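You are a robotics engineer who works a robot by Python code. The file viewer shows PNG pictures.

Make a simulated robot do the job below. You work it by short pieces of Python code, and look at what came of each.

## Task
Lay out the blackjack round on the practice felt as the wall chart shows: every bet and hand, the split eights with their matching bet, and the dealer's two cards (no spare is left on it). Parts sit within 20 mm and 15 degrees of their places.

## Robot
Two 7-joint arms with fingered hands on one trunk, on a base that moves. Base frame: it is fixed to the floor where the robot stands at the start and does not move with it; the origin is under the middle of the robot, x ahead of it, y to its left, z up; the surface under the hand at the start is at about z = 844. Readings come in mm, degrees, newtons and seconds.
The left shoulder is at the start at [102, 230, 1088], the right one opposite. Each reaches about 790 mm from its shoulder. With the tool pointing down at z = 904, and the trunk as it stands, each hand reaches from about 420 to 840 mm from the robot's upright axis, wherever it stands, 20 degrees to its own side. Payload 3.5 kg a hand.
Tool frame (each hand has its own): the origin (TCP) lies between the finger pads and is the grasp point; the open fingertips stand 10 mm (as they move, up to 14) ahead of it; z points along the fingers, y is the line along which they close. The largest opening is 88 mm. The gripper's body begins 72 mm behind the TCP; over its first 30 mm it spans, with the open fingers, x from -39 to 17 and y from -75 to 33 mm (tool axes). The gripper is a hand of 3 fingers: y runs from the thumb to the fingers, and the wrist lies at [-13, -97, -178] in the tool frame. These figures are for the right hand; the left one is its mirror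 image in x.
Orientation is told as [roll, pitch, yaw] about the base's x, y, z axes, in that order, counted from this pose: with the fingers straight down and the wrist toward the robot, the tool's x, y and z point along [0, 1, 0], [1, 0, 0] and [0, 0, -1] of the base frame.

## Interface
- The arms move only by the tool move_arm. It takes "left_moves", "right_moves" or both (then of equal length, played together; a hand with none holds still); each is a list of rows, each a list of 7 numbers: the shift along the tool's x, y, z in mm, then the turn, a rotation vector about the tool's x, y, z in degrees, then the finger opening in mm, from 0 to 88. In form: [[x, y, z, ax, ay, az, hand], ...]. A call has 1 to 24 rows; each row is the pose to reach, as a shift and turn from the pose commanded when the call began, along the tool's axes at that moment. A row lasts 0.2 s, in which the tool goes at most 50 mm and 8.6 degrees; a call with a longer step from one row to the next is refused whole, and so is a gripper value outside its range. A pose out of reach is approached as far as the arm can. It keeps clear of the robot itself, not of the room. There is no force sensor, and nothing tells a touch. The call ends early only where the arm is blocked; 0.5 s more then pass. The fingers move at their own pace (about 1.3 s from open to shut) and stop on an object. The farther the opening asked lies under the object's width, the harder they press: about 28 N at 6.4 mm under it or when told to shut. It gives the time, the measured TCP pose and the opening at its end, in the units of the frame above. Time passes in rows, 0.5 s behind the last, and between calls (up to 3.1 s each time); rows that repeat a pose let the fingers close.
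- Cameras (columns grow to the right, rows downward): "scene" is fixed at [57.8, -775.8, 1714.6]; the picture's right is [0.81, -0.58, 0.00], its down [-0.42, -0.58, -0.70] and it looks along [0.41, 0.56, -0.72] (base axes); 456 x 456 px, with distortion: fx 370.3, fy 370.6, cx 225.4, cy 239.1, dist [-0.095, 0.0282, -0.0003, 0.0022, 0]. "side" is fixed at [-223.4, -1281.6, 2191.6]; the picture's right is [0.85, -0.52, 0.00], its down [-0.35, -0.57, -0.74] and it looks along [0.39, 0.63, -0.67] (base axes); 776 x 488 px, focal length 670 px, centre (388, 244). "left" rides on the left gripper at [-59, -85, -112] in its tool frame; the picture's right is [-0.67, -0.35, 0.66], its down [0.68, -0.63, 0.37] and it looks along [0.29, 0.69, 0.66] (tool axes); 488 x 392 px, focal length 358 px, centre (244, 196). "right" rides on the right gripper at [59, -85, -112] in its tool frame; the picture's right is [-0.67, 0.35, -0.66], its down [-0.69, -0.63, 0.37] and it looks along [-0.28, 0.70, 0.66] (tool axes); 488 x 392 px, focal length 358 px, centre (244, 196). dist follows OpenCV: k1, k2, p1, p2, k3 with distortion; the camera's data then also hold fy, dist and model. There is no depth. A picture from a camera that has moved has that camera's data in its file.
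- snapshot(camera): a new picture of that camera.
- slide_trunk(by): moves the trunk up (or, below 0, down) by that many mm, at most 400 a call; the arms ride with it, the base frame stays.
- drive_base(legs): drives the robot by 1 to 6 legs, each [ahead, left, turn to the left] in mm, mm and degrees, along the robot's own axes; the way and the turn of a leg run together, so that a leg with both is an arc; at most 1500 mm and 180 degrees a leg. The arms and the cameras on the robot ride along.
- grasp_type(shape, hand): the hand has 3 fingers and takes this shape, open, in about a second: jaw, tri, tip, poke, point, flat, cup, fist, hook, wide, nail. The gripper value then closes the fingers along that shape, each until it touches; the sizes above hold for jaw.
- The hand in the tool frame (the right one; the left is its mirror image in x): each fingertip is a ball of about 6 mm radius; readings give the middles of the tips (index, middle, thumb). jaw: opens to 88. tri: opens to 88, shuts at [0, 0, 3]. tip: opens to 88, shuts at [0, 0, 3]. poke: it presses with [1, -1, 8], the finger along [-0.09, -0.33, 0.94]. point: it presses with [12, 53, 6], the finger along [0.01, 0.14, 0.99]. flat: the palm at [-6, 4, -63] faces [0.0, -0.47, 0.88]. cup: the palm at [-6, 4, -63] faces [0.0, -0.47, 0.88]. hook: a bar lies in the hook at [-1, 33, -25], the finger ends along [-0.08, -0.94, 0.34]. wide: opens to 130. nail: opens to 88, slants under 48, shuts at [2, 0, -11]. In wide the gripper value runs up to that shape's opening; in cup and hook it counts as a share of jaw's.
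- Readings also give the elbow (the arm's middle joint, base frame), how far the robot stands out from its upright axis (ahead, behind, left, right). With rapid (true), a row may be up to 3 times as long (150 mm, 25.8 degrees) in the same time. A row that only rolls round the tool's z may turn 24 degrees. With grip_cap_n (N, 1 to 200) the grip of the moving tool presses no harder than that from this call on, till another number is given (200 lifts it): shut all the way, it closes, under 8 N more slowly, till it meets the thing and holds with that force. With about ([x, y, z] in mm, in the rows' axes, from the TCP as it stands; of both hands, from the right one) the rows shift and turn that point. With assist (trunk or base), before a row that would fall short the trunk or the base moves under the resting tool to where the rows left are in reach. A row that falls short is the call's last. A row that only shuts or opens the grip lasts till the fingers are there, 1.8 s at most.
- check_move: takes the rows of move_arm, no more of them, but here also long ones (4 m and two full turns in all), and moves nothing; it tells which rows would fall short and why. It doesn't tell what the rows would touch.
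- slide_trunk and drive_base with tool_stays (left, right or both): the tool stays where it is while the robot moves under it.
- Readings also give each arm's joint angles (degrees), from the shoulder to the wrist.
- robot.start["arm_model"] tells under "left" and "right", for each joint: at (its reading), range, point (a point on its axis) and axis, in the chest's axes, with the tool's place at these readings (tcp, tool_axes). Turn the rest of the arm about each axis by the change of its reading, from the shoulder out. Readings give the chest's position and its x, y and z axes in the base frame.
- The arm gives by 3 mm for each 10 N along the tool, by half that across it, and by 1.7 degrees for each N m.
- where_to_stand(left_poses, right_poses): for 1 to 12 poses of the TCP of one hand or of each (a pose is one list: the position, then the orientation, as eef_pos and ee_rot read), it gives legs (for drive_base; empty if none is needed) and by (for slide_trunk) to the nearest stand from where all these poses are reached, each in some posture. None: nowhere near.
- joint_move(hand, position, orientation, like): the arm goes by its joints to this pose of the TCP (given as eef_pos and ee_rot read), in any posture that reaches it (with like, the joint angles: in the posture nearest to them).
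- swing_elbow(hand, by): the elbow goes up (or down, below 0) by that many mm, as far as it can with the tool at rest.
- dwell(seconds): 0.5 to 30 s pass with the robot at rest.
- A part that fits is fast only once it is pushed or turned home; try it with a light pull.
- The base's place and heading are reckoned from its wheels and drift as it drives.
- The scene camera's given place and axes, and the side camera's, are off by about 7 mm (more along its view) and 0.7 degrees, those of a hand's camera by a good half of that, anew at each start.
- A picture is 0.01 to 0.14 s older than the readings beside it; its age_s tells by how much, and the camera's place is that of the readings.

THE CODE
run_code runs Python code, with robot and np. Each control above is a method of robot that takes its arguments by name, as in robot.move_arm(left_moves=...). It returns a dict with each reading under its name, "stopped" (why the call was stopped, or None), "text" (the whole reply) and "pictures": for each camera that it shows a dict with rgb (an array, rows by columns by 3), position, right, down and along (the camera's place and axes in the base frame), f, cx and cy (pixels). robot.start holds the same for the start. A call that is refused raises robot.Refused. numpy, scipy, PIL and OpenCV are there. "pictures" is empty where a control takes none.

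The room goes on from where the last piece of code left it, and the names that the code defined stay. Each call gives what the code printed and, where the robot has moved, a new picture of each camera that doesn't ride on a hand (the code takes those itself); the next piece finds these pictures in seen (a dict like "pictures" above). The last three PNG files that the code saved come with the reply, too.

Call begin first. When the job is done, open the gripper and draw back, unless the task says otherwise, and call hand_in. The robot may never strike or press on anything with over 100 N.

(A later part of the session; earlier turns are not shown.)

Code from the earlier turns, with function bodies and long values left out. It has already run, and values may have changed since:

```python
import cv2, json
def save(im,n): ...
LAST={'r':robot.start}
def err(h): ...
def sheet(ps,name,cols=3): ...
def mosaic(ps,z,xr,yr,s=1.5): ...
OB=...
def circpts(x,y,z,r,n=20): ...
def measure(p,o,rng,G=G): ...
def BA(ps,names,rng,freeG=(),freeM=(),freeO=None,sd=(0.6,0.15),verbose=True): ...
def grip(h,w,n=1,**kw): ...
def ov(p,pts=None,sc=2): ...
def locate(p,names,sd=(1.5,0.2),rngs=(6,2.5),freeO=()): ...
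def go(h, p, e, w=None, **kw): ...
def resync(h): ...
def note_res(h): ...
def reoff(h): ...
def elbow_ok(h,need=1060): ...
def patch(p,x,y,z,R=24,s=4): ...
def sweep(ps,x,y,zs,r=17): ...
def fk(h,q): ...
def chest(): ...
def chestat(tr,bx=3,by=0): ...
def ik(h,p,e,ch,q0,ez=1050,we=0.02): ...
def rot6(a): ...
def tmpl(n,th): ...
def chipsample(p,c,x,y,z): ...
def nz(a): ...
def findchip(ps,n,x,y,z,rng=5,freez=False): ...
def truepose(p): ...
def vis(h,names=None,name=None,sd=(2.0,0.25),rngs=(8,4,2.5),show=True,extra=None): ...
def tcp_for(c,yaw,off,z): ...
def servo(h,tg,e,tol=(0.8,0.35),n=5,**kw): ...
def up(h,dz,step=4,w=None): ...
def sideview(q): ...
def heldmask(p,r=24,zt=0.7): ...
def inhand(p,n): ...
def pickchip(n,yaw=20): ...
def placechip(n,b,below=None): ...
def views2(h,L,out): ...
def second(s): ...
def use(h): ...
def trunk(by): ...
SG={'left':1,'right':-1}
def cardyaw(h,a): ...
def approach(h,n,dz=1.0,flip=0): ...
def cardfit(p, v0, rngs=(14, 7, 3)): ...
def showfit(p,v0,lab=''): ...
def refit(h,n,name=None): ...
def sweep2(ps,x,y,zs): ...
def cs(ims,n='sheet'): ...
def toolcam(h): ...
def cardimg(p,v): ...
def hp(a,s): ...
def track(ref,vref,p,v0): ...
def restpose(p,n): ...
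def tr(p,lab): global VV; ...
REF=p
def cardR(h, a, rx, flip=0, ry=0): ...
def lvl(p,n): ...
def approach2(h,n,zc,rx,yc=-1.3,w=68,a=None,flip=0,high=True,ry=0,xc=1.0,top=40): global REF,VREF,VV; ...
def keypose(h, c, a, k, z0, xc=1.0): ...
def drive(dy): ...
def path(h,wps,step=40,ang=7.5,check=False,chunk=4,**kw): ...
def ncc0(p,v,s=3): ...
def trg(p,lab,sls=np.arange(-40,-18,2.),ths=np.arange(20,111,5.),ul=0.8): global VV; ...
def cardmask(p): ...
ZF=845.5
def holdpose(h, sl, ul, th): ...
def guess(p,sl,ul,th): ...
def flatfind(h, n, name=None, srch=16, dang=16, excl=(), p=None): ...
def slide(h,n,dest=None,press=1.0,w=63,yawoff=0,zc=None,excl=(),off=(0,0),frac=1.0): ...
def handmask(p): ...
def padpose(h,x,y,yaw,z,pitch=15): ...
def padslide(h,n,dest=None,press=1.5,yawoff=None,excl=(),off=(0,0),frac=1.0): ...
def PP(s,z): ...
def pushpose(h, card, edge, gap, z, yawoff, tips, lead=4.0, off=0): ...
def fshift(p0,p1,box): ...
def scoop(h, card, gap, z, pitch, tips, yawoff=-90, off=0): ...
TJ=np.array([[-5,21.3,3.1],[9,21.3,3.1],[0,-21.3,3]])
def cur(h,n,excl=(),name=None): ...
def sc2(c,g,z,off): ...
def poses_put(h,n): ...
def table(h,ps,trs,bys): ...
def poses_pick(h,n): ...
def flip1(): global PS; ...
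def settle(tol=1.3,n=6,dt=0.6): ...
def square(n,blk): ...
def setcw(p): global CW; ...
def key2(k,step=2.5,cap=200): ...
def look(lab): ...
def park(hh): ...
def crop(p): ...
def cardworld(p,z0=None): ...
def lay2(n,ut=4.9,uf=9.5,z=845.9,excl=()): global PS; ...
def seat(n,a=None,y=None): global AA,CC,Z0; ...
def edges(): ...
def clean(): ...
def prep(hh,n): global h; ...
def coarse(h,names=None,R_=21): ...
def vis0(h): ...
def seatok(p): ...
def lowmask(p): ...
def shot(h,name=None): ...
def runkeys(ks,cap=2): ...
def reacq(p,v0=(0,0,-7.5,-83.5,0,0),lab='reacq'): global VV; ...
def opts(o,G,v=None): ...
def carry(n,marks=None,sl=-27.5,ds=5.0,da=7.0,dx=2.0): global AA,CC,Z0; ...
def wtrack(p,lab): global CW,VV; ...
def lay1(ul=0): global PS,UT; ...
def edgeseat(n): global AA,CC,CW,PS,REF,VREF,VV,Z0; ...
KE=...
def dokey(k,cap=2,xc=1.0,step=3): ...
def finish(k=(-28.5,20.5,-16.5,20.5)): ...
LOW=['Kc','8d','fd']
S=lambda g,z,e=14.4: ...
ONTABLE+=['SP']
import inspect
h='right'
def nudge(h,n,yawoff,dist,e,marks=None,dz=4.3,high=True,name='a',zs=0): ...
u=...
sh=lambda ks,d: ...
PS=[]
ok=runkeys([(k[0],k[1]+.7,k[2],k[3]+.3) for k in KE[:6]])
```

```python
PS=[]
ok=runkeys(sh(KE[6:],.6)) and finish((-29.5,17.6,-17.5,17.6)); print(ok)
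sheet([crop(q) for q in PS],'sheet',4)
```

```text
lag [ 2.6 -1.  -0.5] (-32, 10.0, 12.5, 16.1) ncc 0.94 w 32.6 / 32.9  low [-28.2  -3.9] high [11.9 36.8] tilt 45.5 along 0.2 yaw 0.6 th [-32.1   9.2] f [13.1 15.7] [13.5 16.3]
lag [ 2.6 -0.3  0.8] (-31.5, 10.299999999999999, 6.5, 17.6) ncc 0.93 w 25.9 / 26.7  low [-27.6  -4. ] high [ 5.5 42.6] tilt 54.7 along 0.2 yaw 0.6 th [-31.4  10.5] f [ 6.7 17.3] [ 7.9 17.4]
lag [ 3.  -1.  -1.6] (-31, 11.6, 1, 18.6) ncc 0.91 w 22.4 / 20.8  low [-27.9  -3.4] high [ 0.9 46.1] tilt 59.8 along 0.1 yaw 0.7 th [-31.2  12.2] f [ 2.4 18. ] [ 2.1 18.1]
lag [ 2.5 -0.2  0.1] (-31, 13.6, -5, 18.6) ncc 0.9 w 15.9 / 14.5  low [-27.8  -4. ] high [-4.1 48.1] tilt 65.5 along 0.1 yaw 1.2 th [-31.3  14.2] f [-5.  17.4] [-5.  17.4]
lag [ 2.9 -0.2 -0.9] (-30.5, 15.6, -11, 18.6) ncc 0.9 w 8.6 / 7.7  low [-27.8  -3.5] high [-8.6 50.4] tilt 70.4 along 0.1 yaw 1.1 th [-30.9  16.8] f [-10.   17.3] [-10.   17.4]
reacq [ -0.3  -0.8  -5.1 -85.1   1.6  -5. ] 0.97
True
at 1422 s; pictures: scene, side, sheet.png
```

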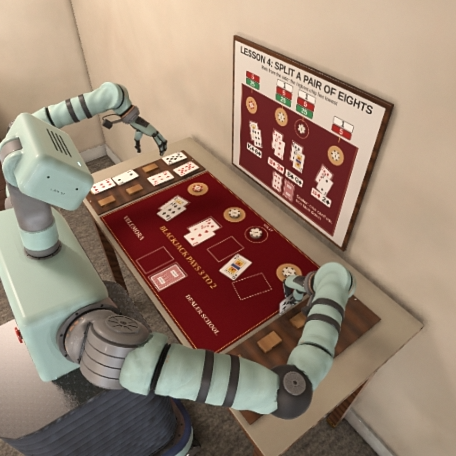

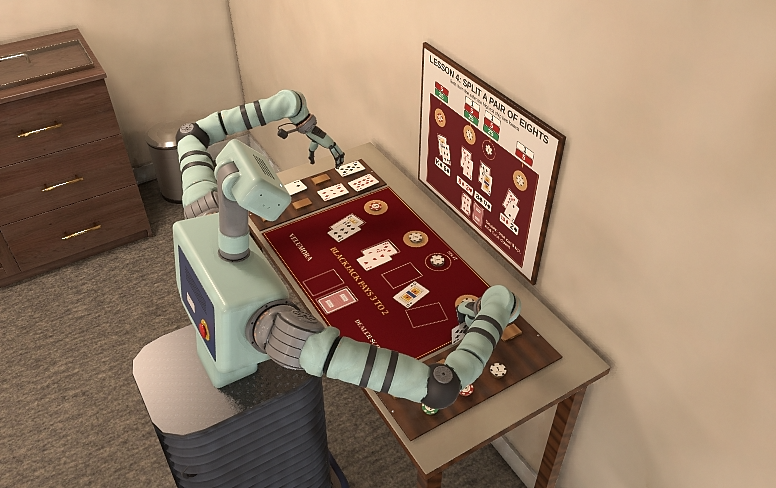

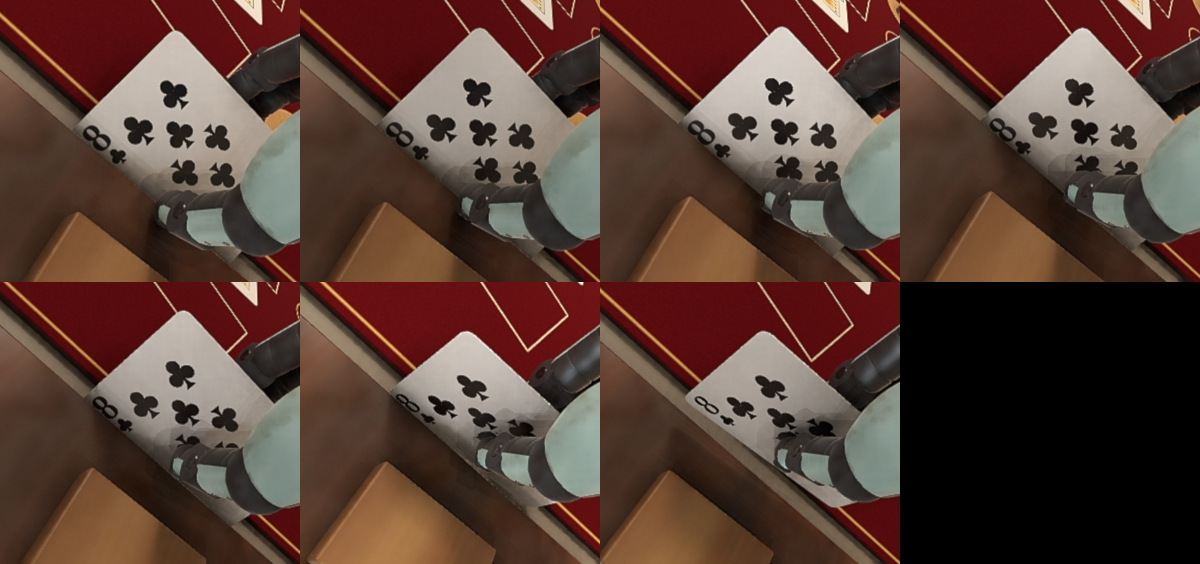

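```python
up(h,70,20)
p=carry('8c',ds=6,da=8,dx=1.5)
```

```text
coarse 4432 -0.5 [-6.  -7.5  0.5] vis [ 527.24 -144.55  946.85] [ 1.89  7.11 77.61] read [ 533.4 -137.3  947.9] n 49 med 0.22 sd [0.33 0.16 0.45] w 0.0
over v [ -0.61  -0.53  -5.   -84.57   2.04  -5.86] ncc 0.878 finger edge y,z [  2.1 -33.5] thumb edge [-3.1 23.4] w 0.0 tips [[2.4, 4.5], [5.1, 2.9], [-6.5, 1.6]]
vis [ 523.7  -146.17  873.5 ] [ 1.33  6.66 76.7 ] read [ 530.6 -139.1  873.3] n 29 med 0.31 sd [0.19 0.16 0.5 ] w 0.0
low v [ -0.66  -0.37  -4.9  -84.09   2.24  -5.93] ncc 0.975 finger edge y,z [  2.5 -33.3] thumb edge [-3.2 23.5] w 0.0 tips [[2.4, 4.5], [5.1, 2.9], [-6.5, 1.6]]
  low [-27.4   5. ] high [-15.1  60.8] tilt 77.6 along -0.9 yaw -7.9 th [-28.1  27.1] f [-19.   23.4] [-17.7  24.3]
[382.1, -464.3, 1086.1]
at 1430 s; pictures: scene, side, a.png
```

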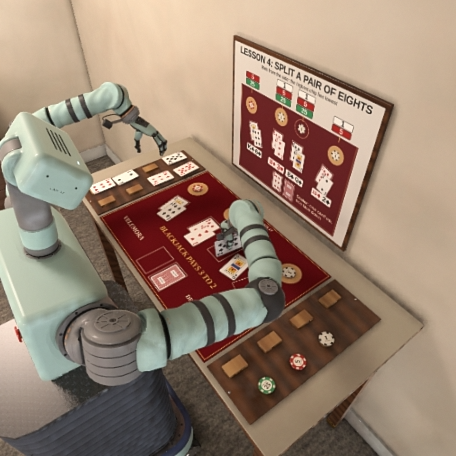

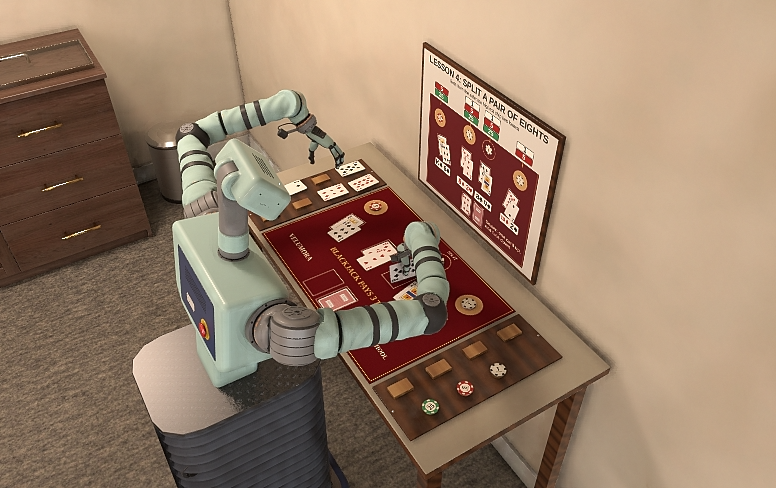

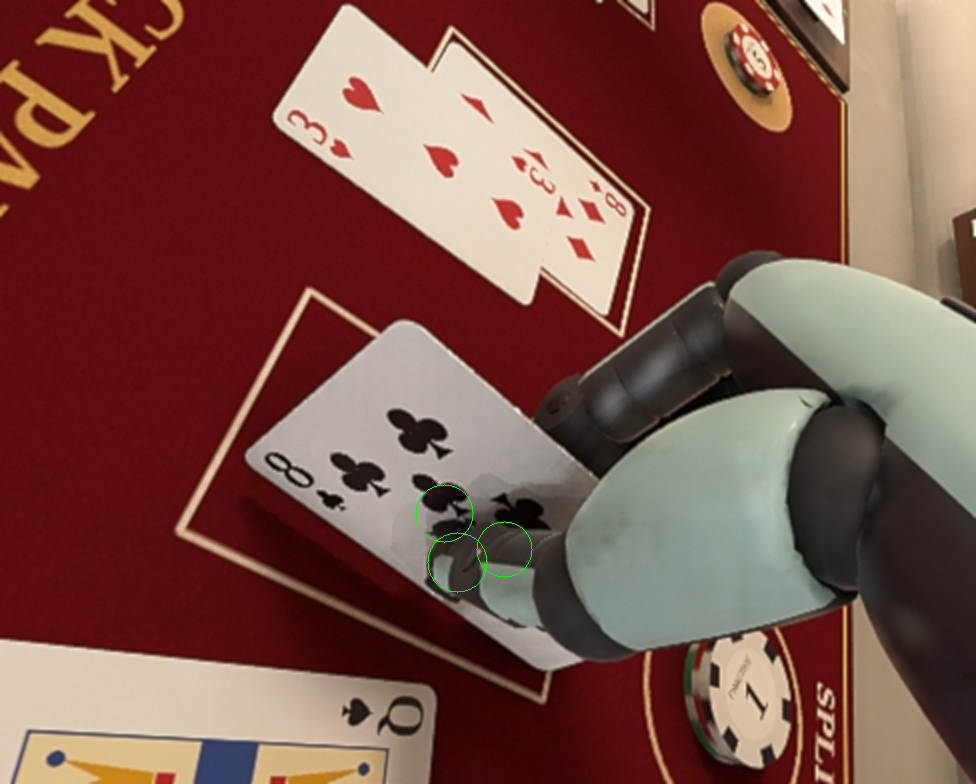

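```python
lay1()
```

```text
loose ncc 0.97 w 3.1 / 4  low [-36.1  -1.6] high [-4.1 45.9] tilt 56.0 along -0.2 yaw -7.7 th [-27.7  21.2] f [-12.   17.8] [-13.5  19.4]
(-32, 15, -12.8, 15.5) ncc 0.97 w 6.0 / 7.2  low [-33.4  -1.4] high [-7.2 49.4] tilt 62.7 along 0.1 yaw -4.6 th [-31.9  16. ] f [-12.6  14.1] [-12.7  15.1]
(-32.5, 11, -11, 13) ncc 0.91 w 6.0 / 7.2  low [-29.1  -1.8] high [-8.7 51.5] tilt 68.9 along 0.0 yaw -3.5 th [-31.3  12.1] f [-11.9  11.5] [-12.1  12.5]
UT 4.869920182300575
-7 ncc 0.9 w 12.4 / 13.6  low [-27.8  -2.4] high [-7.1 50.9] tilt 68.7 along 0.8 yaw -1.3 th [-33.    5.2] f [-6.   6.8] [-6.1  8.8]
-1 ncc 0.9 w 19.2 / 19.5  low [-29.1  -2.5] high [-0.2 46.7] tilt 59.2 along 0.5 yaw -0.6 th [-33.   6.] f [-0.2  8. ] [-0.4  8.8]
5 ncc 0.91 w 27.8 / 25.2  low [-30.4  -2.3] high [ 7.3 40.4] tilt 48.3 along 1.3 yaw -0.1 th [-34.4   4.9] f [5.3 9.1] [5.3 9.4]
11 ncc 0.94 w 32.0 / 31.2  low [-30.7  -2.9] high [12.3 34.3] tilt 40.5 along 1.2 yaw -0.4 th [-35.4   3.7] f [11.2  8.4] [11.9  9.9]
lag [ 0.4  1.2 -0. ] elbow [364.1, -480.8, 1045.4]
at 1437 s; pictures: scene, side, sheet.png
```

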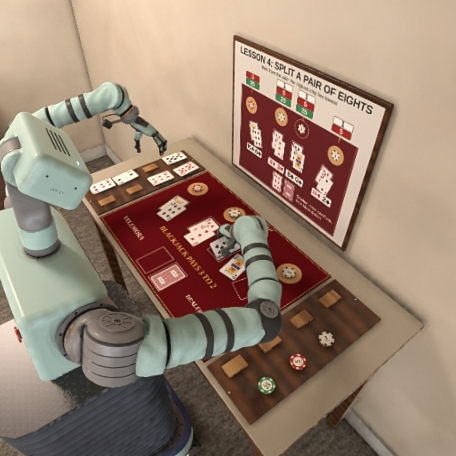

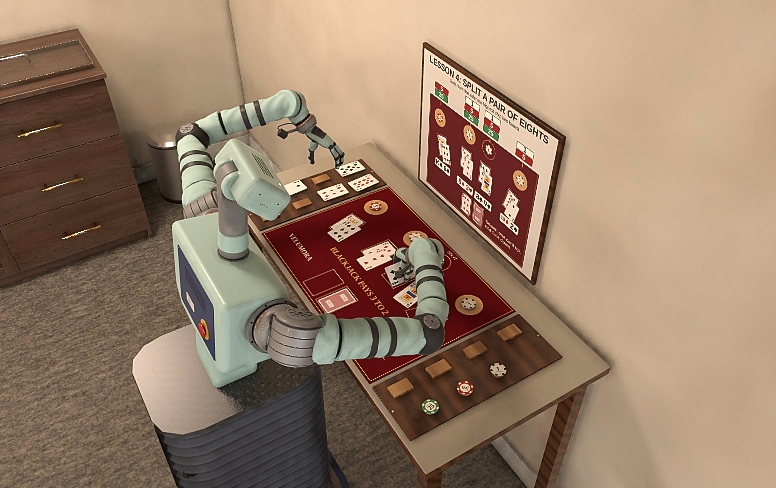

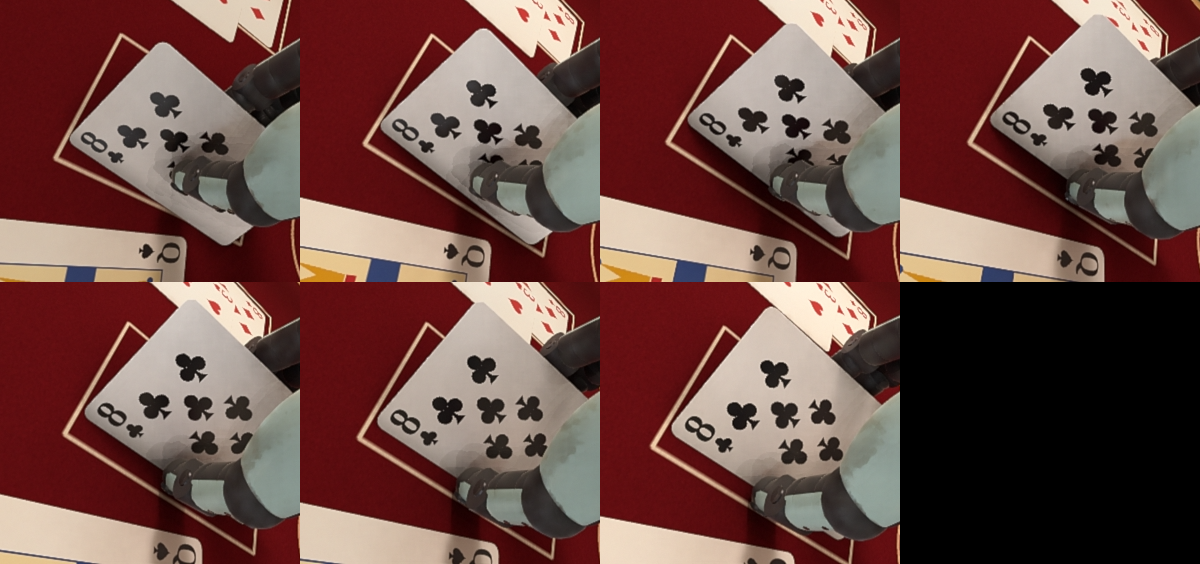

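```python
lay2('8c',ut=UT+.2,uf=UT+4,z=845.9,excl=('SP',))
```

```text
17 ncc 0.99 w 38.2 / 37.1  low [-33.5  -2.1] high [16.7 24.3] tilt 27.5 along 1.4 yaw -0.2 th [-34.5   4.7] f [17.2  9. ] [18.2  8.3]
23 ncc 0.99 w 43.0 / 43.1  low [-33.4  -2.4] high [20.4 15.7] tilt 18.4 along 1.3 yaw -0.2 th [-33.1   4.7] f [23.2  9.1] [24.6  8.7]
29 ncc 0.99 w 47.6 / 49.1  low [-36.   -2.4] high [21.1 -1.9] tilt 0.5 along -0.0 yaw -3.6 th [-31.4   4.7] f [28.5  8. ] [29.7  7.9]
35 ncc 0.99 w 55.9 / 55.1  low [-36.2  -1.8] high [20.8 -1.7] tilt 0.1 along 0.3 yaw -3.5 th [-33.6   4.5] f [34.7  8.6] [34.9  8.1]
40 ncc 0.99 w 60.0 / 60.1  low [-36.3  -2.6] high [20.7 -2.2] tilt 0.4 along 0.0 yaw -3.6 th [-32.7   5. ] f [40.7  9.7] [40.4  8.1]
tracker [ 525.4 -132.6   -3.6  845.9]
8c at [ 521.9 -132.7   -3.   845.9] error [-3.1 -1.8 -3.2] pts 14 med 0.16
at 1443 s; pictures: scene, side, a.png, sheet.png
```

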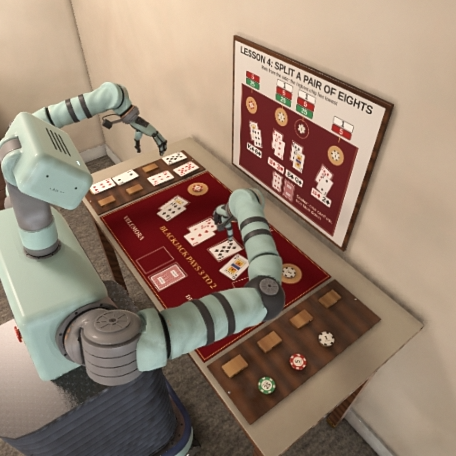

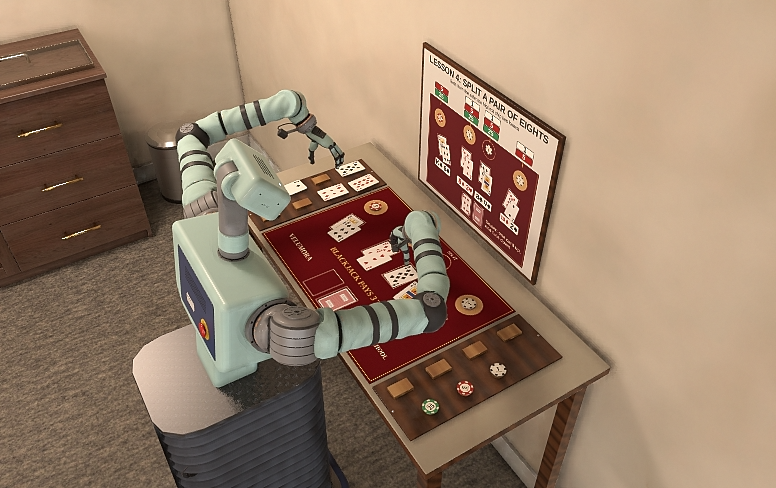

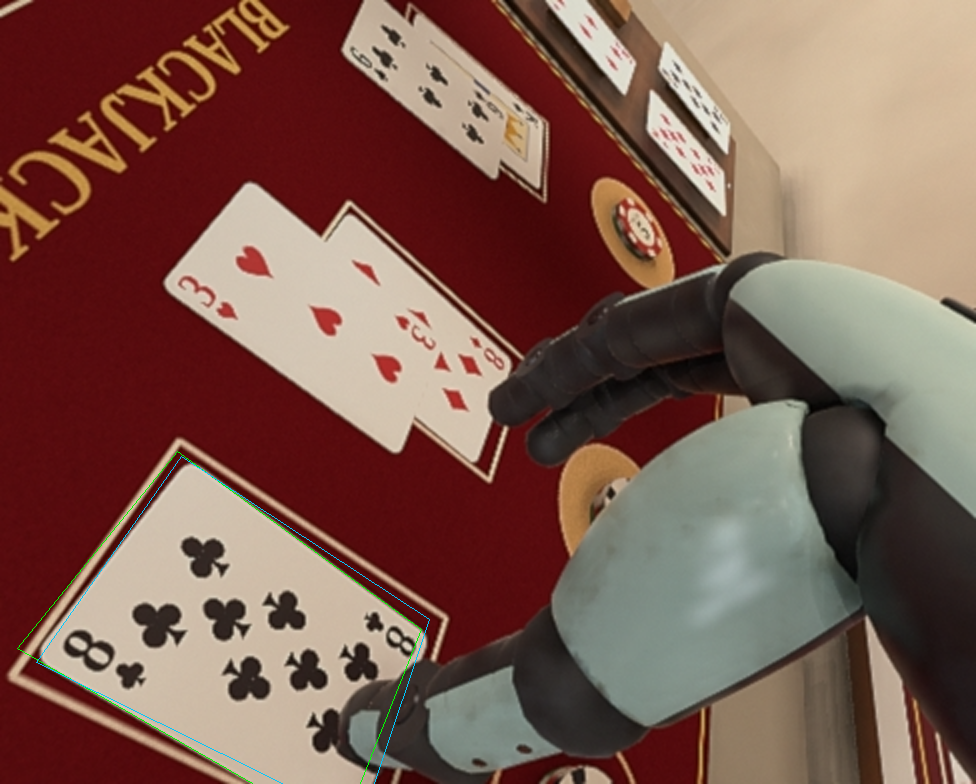

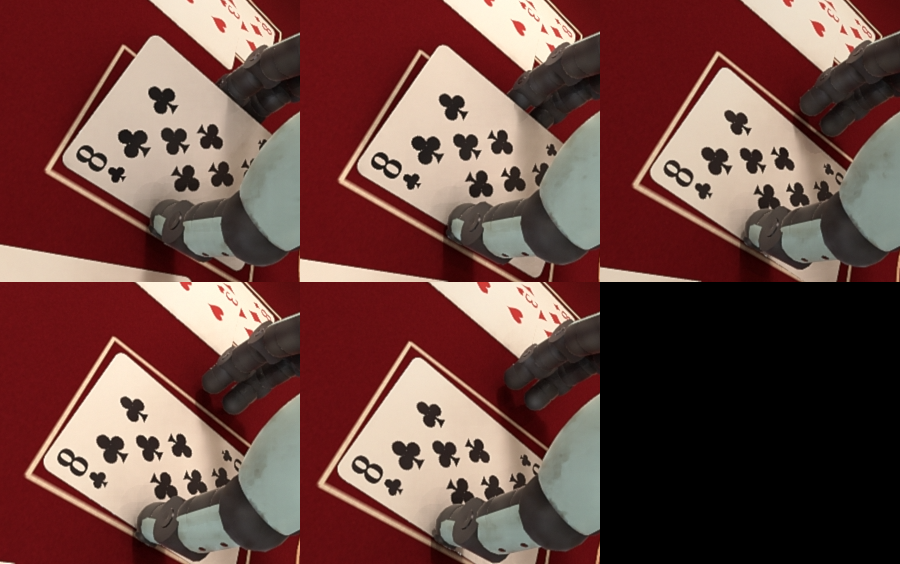

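```python
src=inspect.getsource(nudge).replace("name='a',zs=0)","name='a',zs=0,gap=10)").replace("S(10,","S(gap,").replace("go(h,*S(3,dz),step=2.5)","go(h,*S(min(3,gap-1),dz),step=2.5)")
exec(src)
NUDGE_SRC=src
OB['8c']['v']=np.array([525,-132.7,-3,845.9])
up(h,20,20)
go(h,*scoop(h,OB['Qs']['v'][:3],6,ZF+75,30,TJ*[SG[h],1,1],yawoff=90,off=-7),30,step=25,grip_cap_n=200); elbow_ok(h,1075)
p=vis(h,rngs=(8,4,2.5))
flatfind(h,'8c','a',srch=3,dang=4,p=p); flatfind(h,'Qs','b',srch=4,dang=4,p=p)
```

```text
vis [ 506.99 -189.57  933.34] [7.0000e-02 3.0220e+01 1.0423e+02] read [ 513.4 -181.4  933. ] n 26 med 0.27 sd [0.38 0.36 0.41] w 31.1
8c at [ 5.244e+02 -1.360e+02 -8.000e-01  8.459e+02] error [-0.6 -5.1 -1. ] pts 10 med 0.22
Qs at [ 507.2 -208.8   14.   845.9] error [ 10.8 -59.1  13.8] pts 18 med 0.16
at 1446 s; pictures: scene, side, a.png, b.png
```

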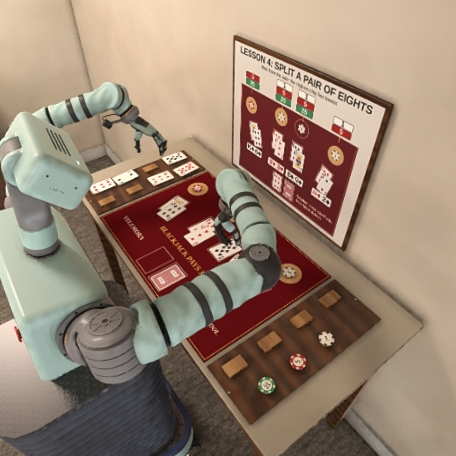

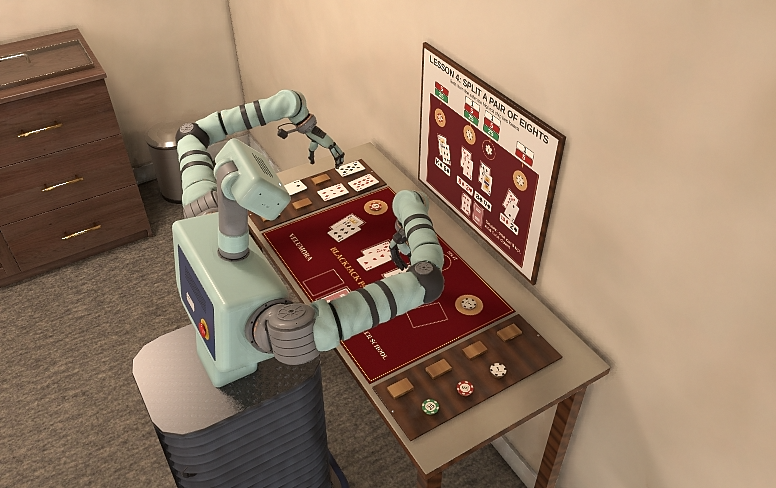

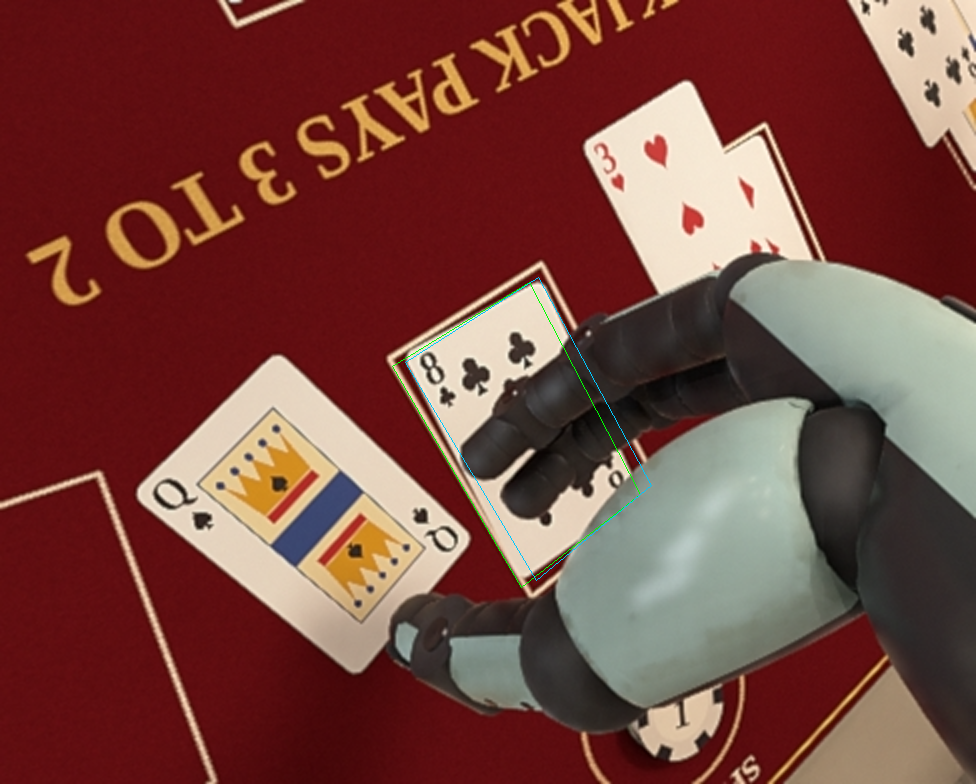

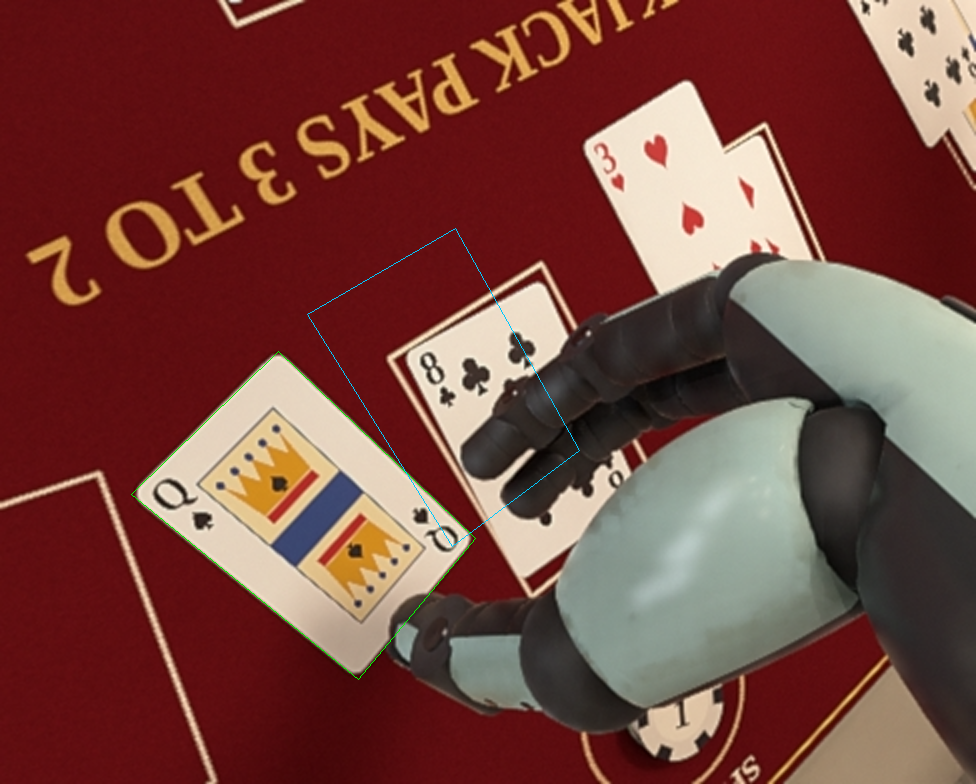

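```python
OB['8c']['v']=np.array([525,-132.5,-3.2,845.9]); LOW.append('8c'); ONTABLE.remove('SP')
nudge('right','Qs',90,30,-12,high=False,gap=6)
```

```text
dz -0.27 dz 1.04 lag [ 1.2  0.1 -1.4] lag [0.3 1.8 0.6]
Qs at [ 513.1 -229.7   15.5  845.9] error [ 16.7 -80.1  15.3] pts 9 med 0.27
at 1456 s; pictures: scene, side, a.png
```

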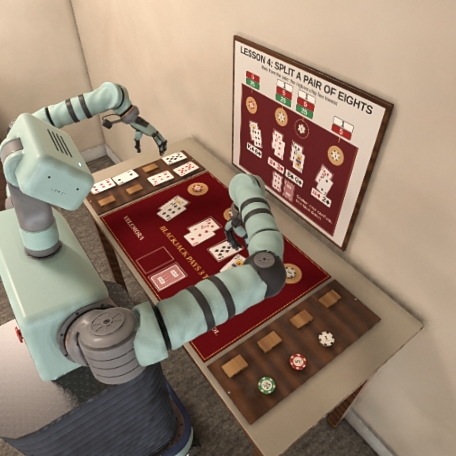

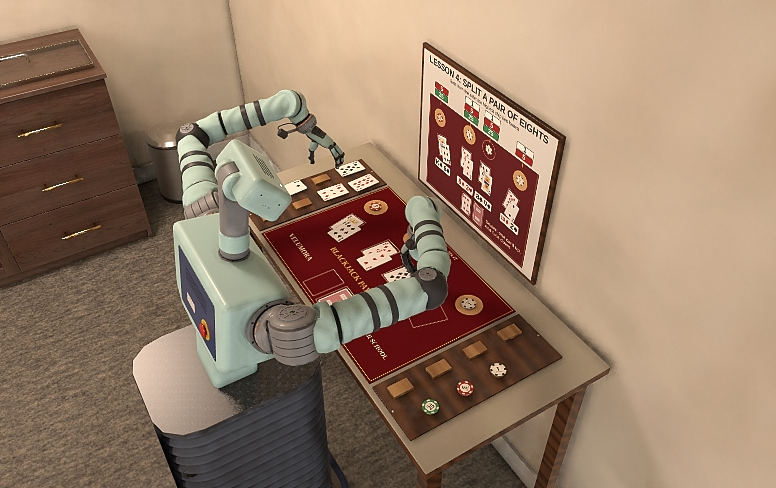

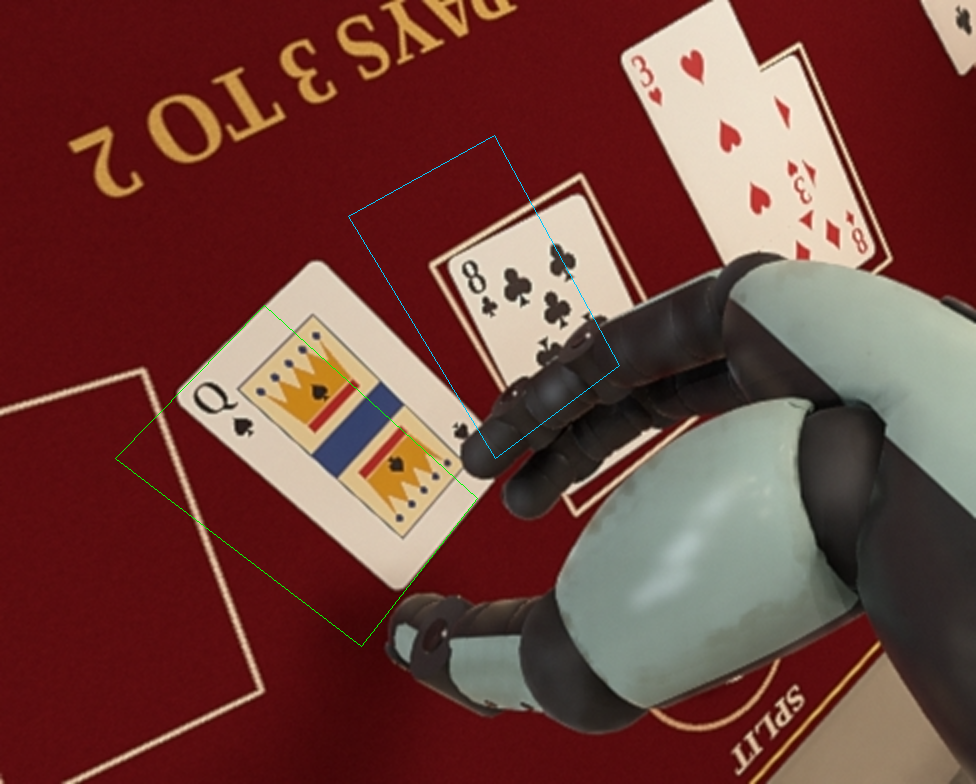

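```python
OB['Qs']['v'][:3]=[508,-211,13]
p=vis(h,rngs=(6,3)); flatfind(h,'Qs','a',srch=6,dang=6,p=p); save(cv2.resize(PN['rgb'],None,fx=2,fy=2,interpolation=cv2.INTER_CUBIC),'b')
print(PN['read'],PN['w'],PN.get('tips'),PN.keys(), p['tips'] if 'tips' in p else None)
```

```text
vis [ 525.46 -215.31  924.78] [-7.0000e-02  3.0050e+01  1.0356e+02] read [ 533.  -207.5  923.7] n 23 med 0.11 sd [0.34 0.24 0.28] w 31.1
Qs at [ 507.8 -210.3   13.7  845.9] error [ 11.5 -60.7  13.6] pts 19 med 0.06
(array([ 532.8, -211.3,  864.3]), array([[-0.96726333, -0.22122252,  0.12434726],
       [-0.25375678,  0.83729362, -0.48430042],
       [ 0.00302299, -0.5       , -0.86602013]])) 31.2 [[  4.7  21.3   2.7]
 [ -8.9  21.1   4. ]
 [ -0.3 -21.4   1.2]] dict_keys(['position', 'right', 'down', 'along', 'f', 'cx', 'cy', 'age_s', 'rgb', 'hand', 'read', 'cmd', 'tips', 'w', 'tp', 'mask']) [[  4.4  21.1   2.8]
 [ -8.9  21.1   4. ]
 [ -0.3 -21.4   1.2]]
at 1456 s; pictures: a.png, b.png
```

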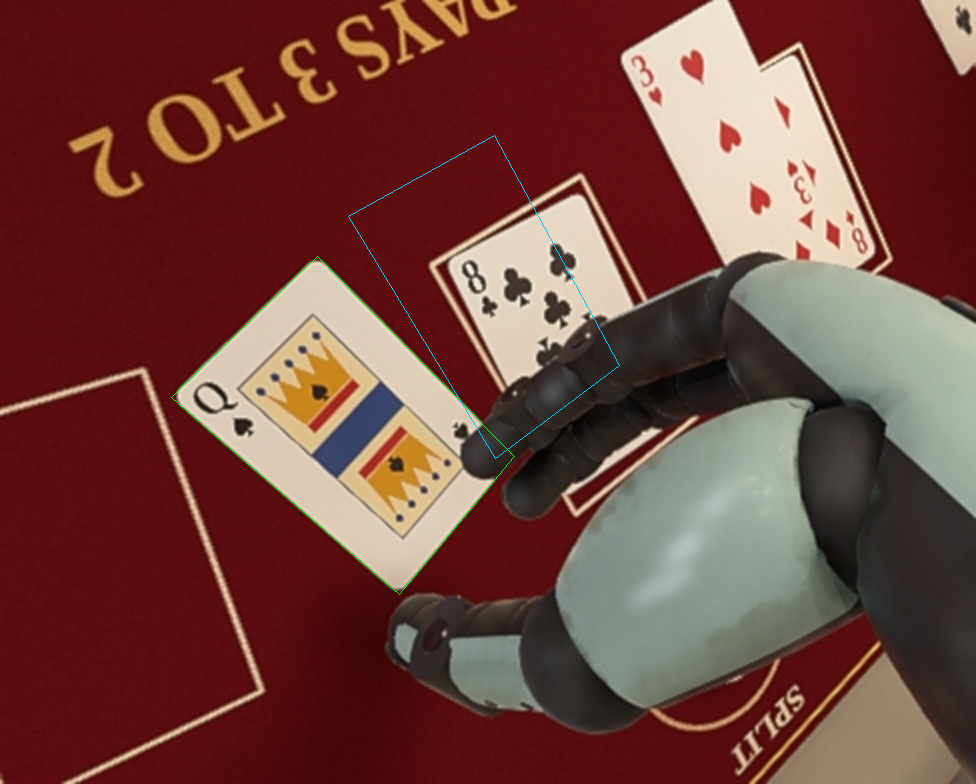

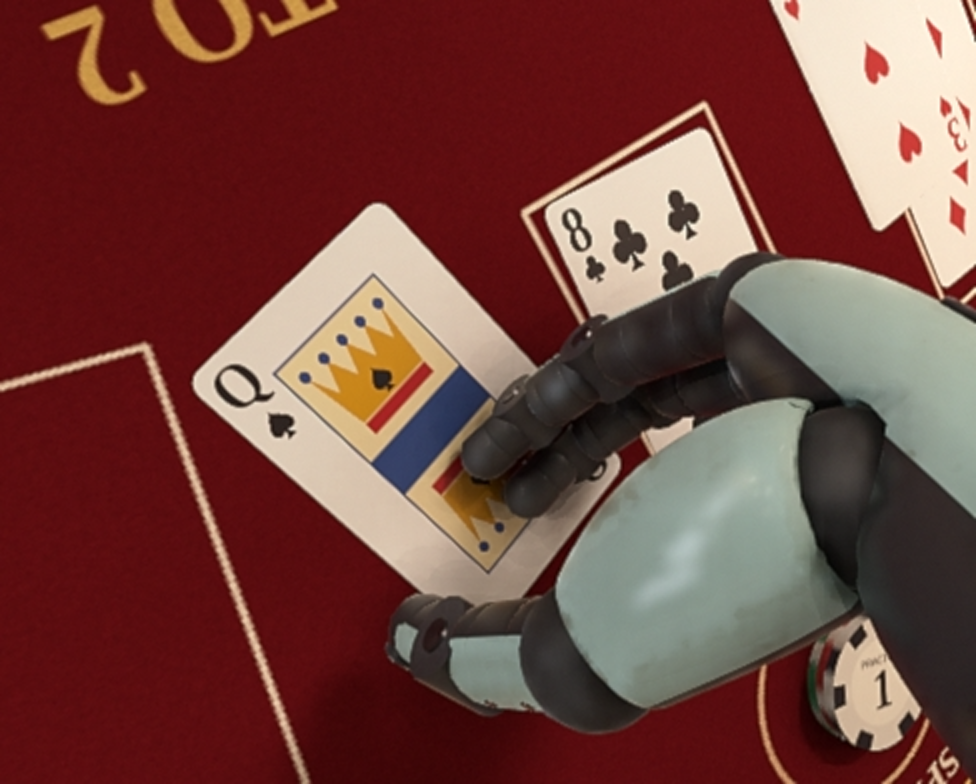

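```python
src=NUDGE_SRC.replace("np.clip(d,-.5,.5)","np.clip(d,-1.3,1.3)").replace("print('lag',err(h)[0]); globals()","print('lag',err(h)[0],p['tips'][:2].ravel()); globals()").replace("dz=4.3","dz=3.8")
exec(src); NUDGE_SRC=src
nudge('right','Qs',90,30,-12,high=False,gap=6)
```

```text
dz 1.07 dz 1.49 lag [ 2.3  1.  -0.3] lag [1.2 1.8 0.1] [ 4.4 20.6  2.7 -9.2 21.6  3.3]
Qs at [ 512.6 -238.5    9.3  845.9] error [ 16.3 -88.8   9.2] pts 20 med 0.07
at 1466 s; pictures: scene, side, a.png
```

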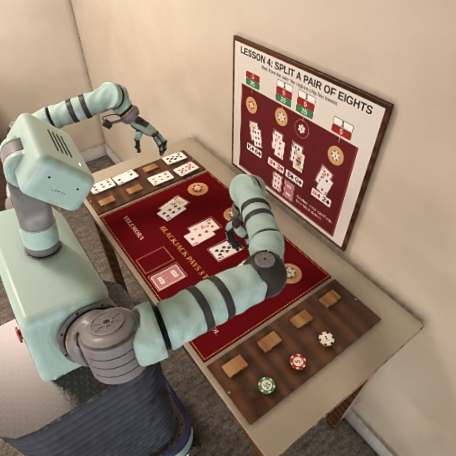

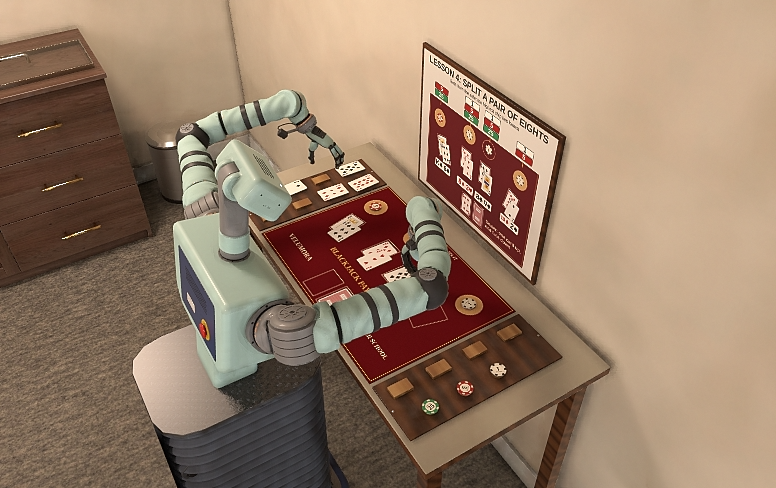

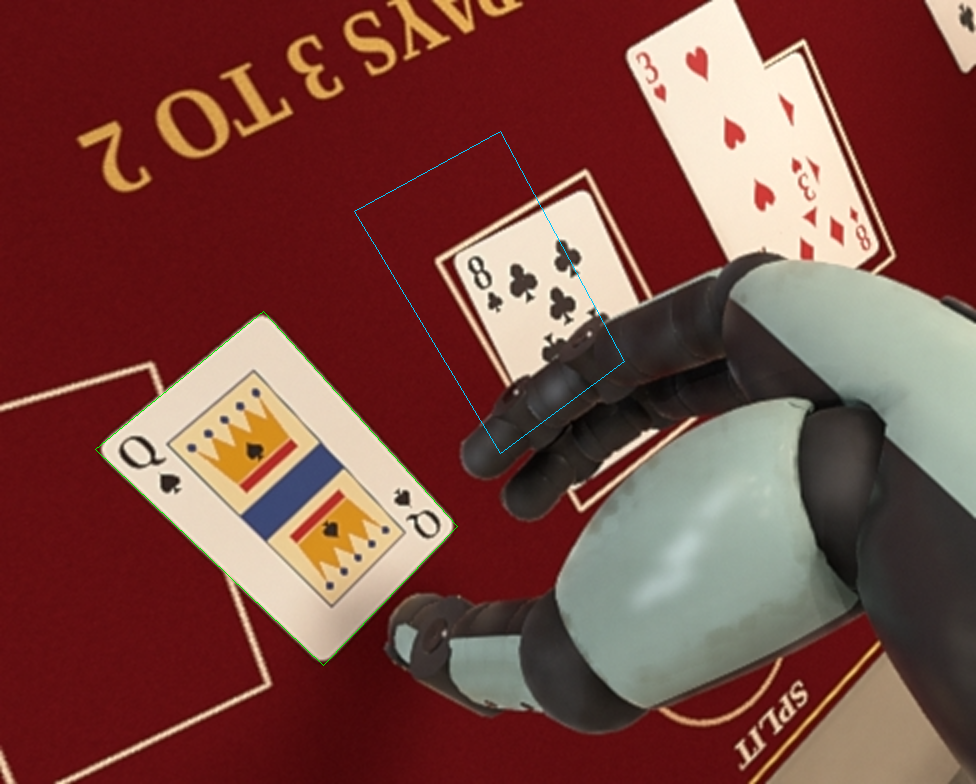

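```python
def ee(n,dist,a=0,bias=3.5):
    return float(np.clip(np.radians(a-OB[n]['v'][2])*2700/dist-bias,-25,20))
e_=ee('Qs',45); print(e_); nudge('right','Qs',90,45,e_,high=False,name='b')
if abs(OB['Qs']['v'][1]+283)<6:
    e_=ee('Qs',45); print(e_); nudge('right','Qs',90,45,e_,high=False)
```

```text
-13.290385506602446
dz -0.81 dz -0.73 lag [ 2.2 -0.4  0.5] lag [1.7 1.6 1.4] [ 4.3 21.1  4.4 -9.2 21.6  3.3]
Qs at [ 5.158e+02 -2.823e+02  3.000e-01  8.459e+02] error [ 1.940e+01 -1.327e+02  1.000e-01] pts 22 med 0.03
-3.7939694777483006
dz 1.01 dz 0.76 lag [1.5 1.4 0.6] lag [1.8 0.2 1. ] [ 5.1 21.1  4.6 -9.6 20.9  2.6]
Qs at [ 5.157e+02 -3.287e+02  2.000e-01  8.459e+02] error [  19.3 -179.    -0. ] pts 18 med 0.06
at 1492 s; pictures: scene, side, b.png, a.png
```

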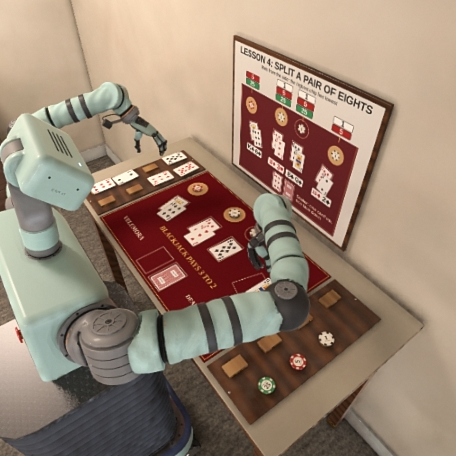

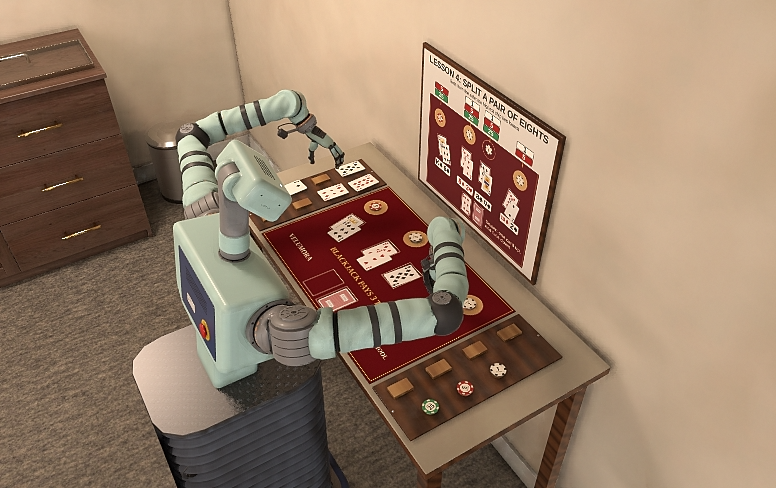

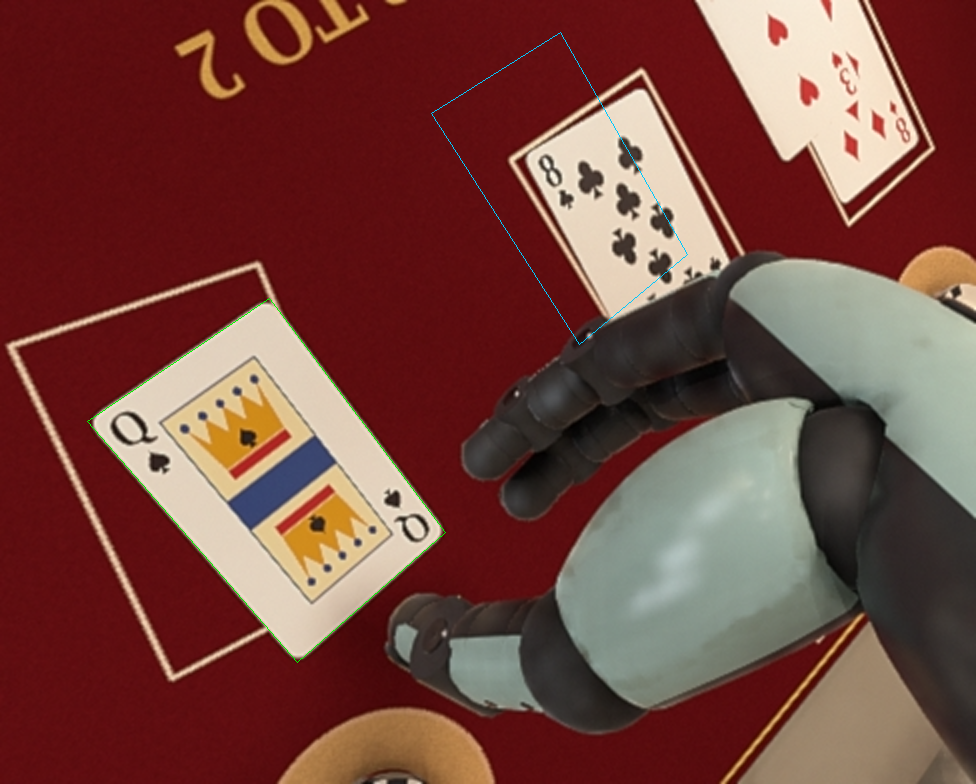

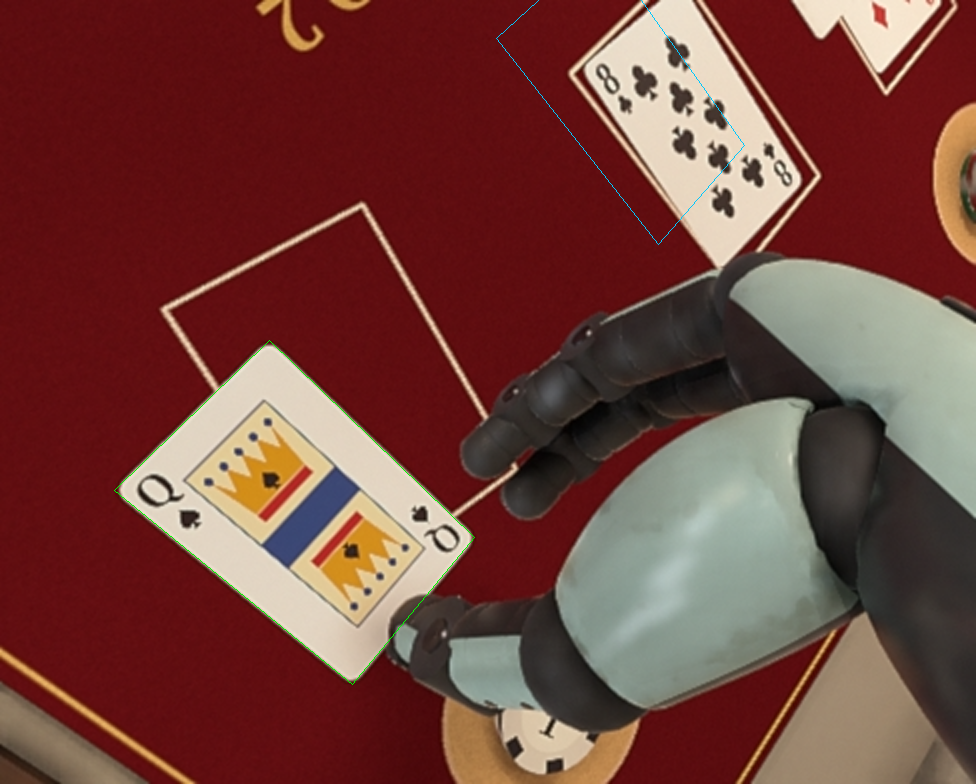

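```python
e_=ee('Qs',48,.3); nudge('right','Qs',90,48,e_,high=False,name='b')
y=OB['Qs']['v'][1]
if abs(y+377)<5:
    d=y+392.5-0.9; e_=ee('Qs',d,.3); print(d,e_); nudge('right','Qs',90,d,e_,high=False)
```

```text
dz 2.13 dz 0.45 lag [ 1.6  1.3 -2. ] lag [ 2.  -0.1  0.3] [ 4.3 20.   4.1 -9.6 20.9  2.6]
Qs at [ 5.159e+02 -3.785e+02  1.000e-01  8.459e+02] error [ 1.950e+01 -2.288e+02 -1.000e-01] pts 18 med 0.06
13.115938726075148 -2.6563875103841945
dz 0.66 dz 1.60 lag [ 2.4  0.6 -1.6] lag [1.9 1.1 0.8] [ 4.9 20.6  2.8 -9.2 21.3  4.2]
Qs at [ 5.159e+02 -3.922e+02  6.000e-01  8.459e+02] error [  19.6 -242.5    0.4] pts 18 med 0.13
at 1514 s; pictures: scene, side, b.png, a.png
```

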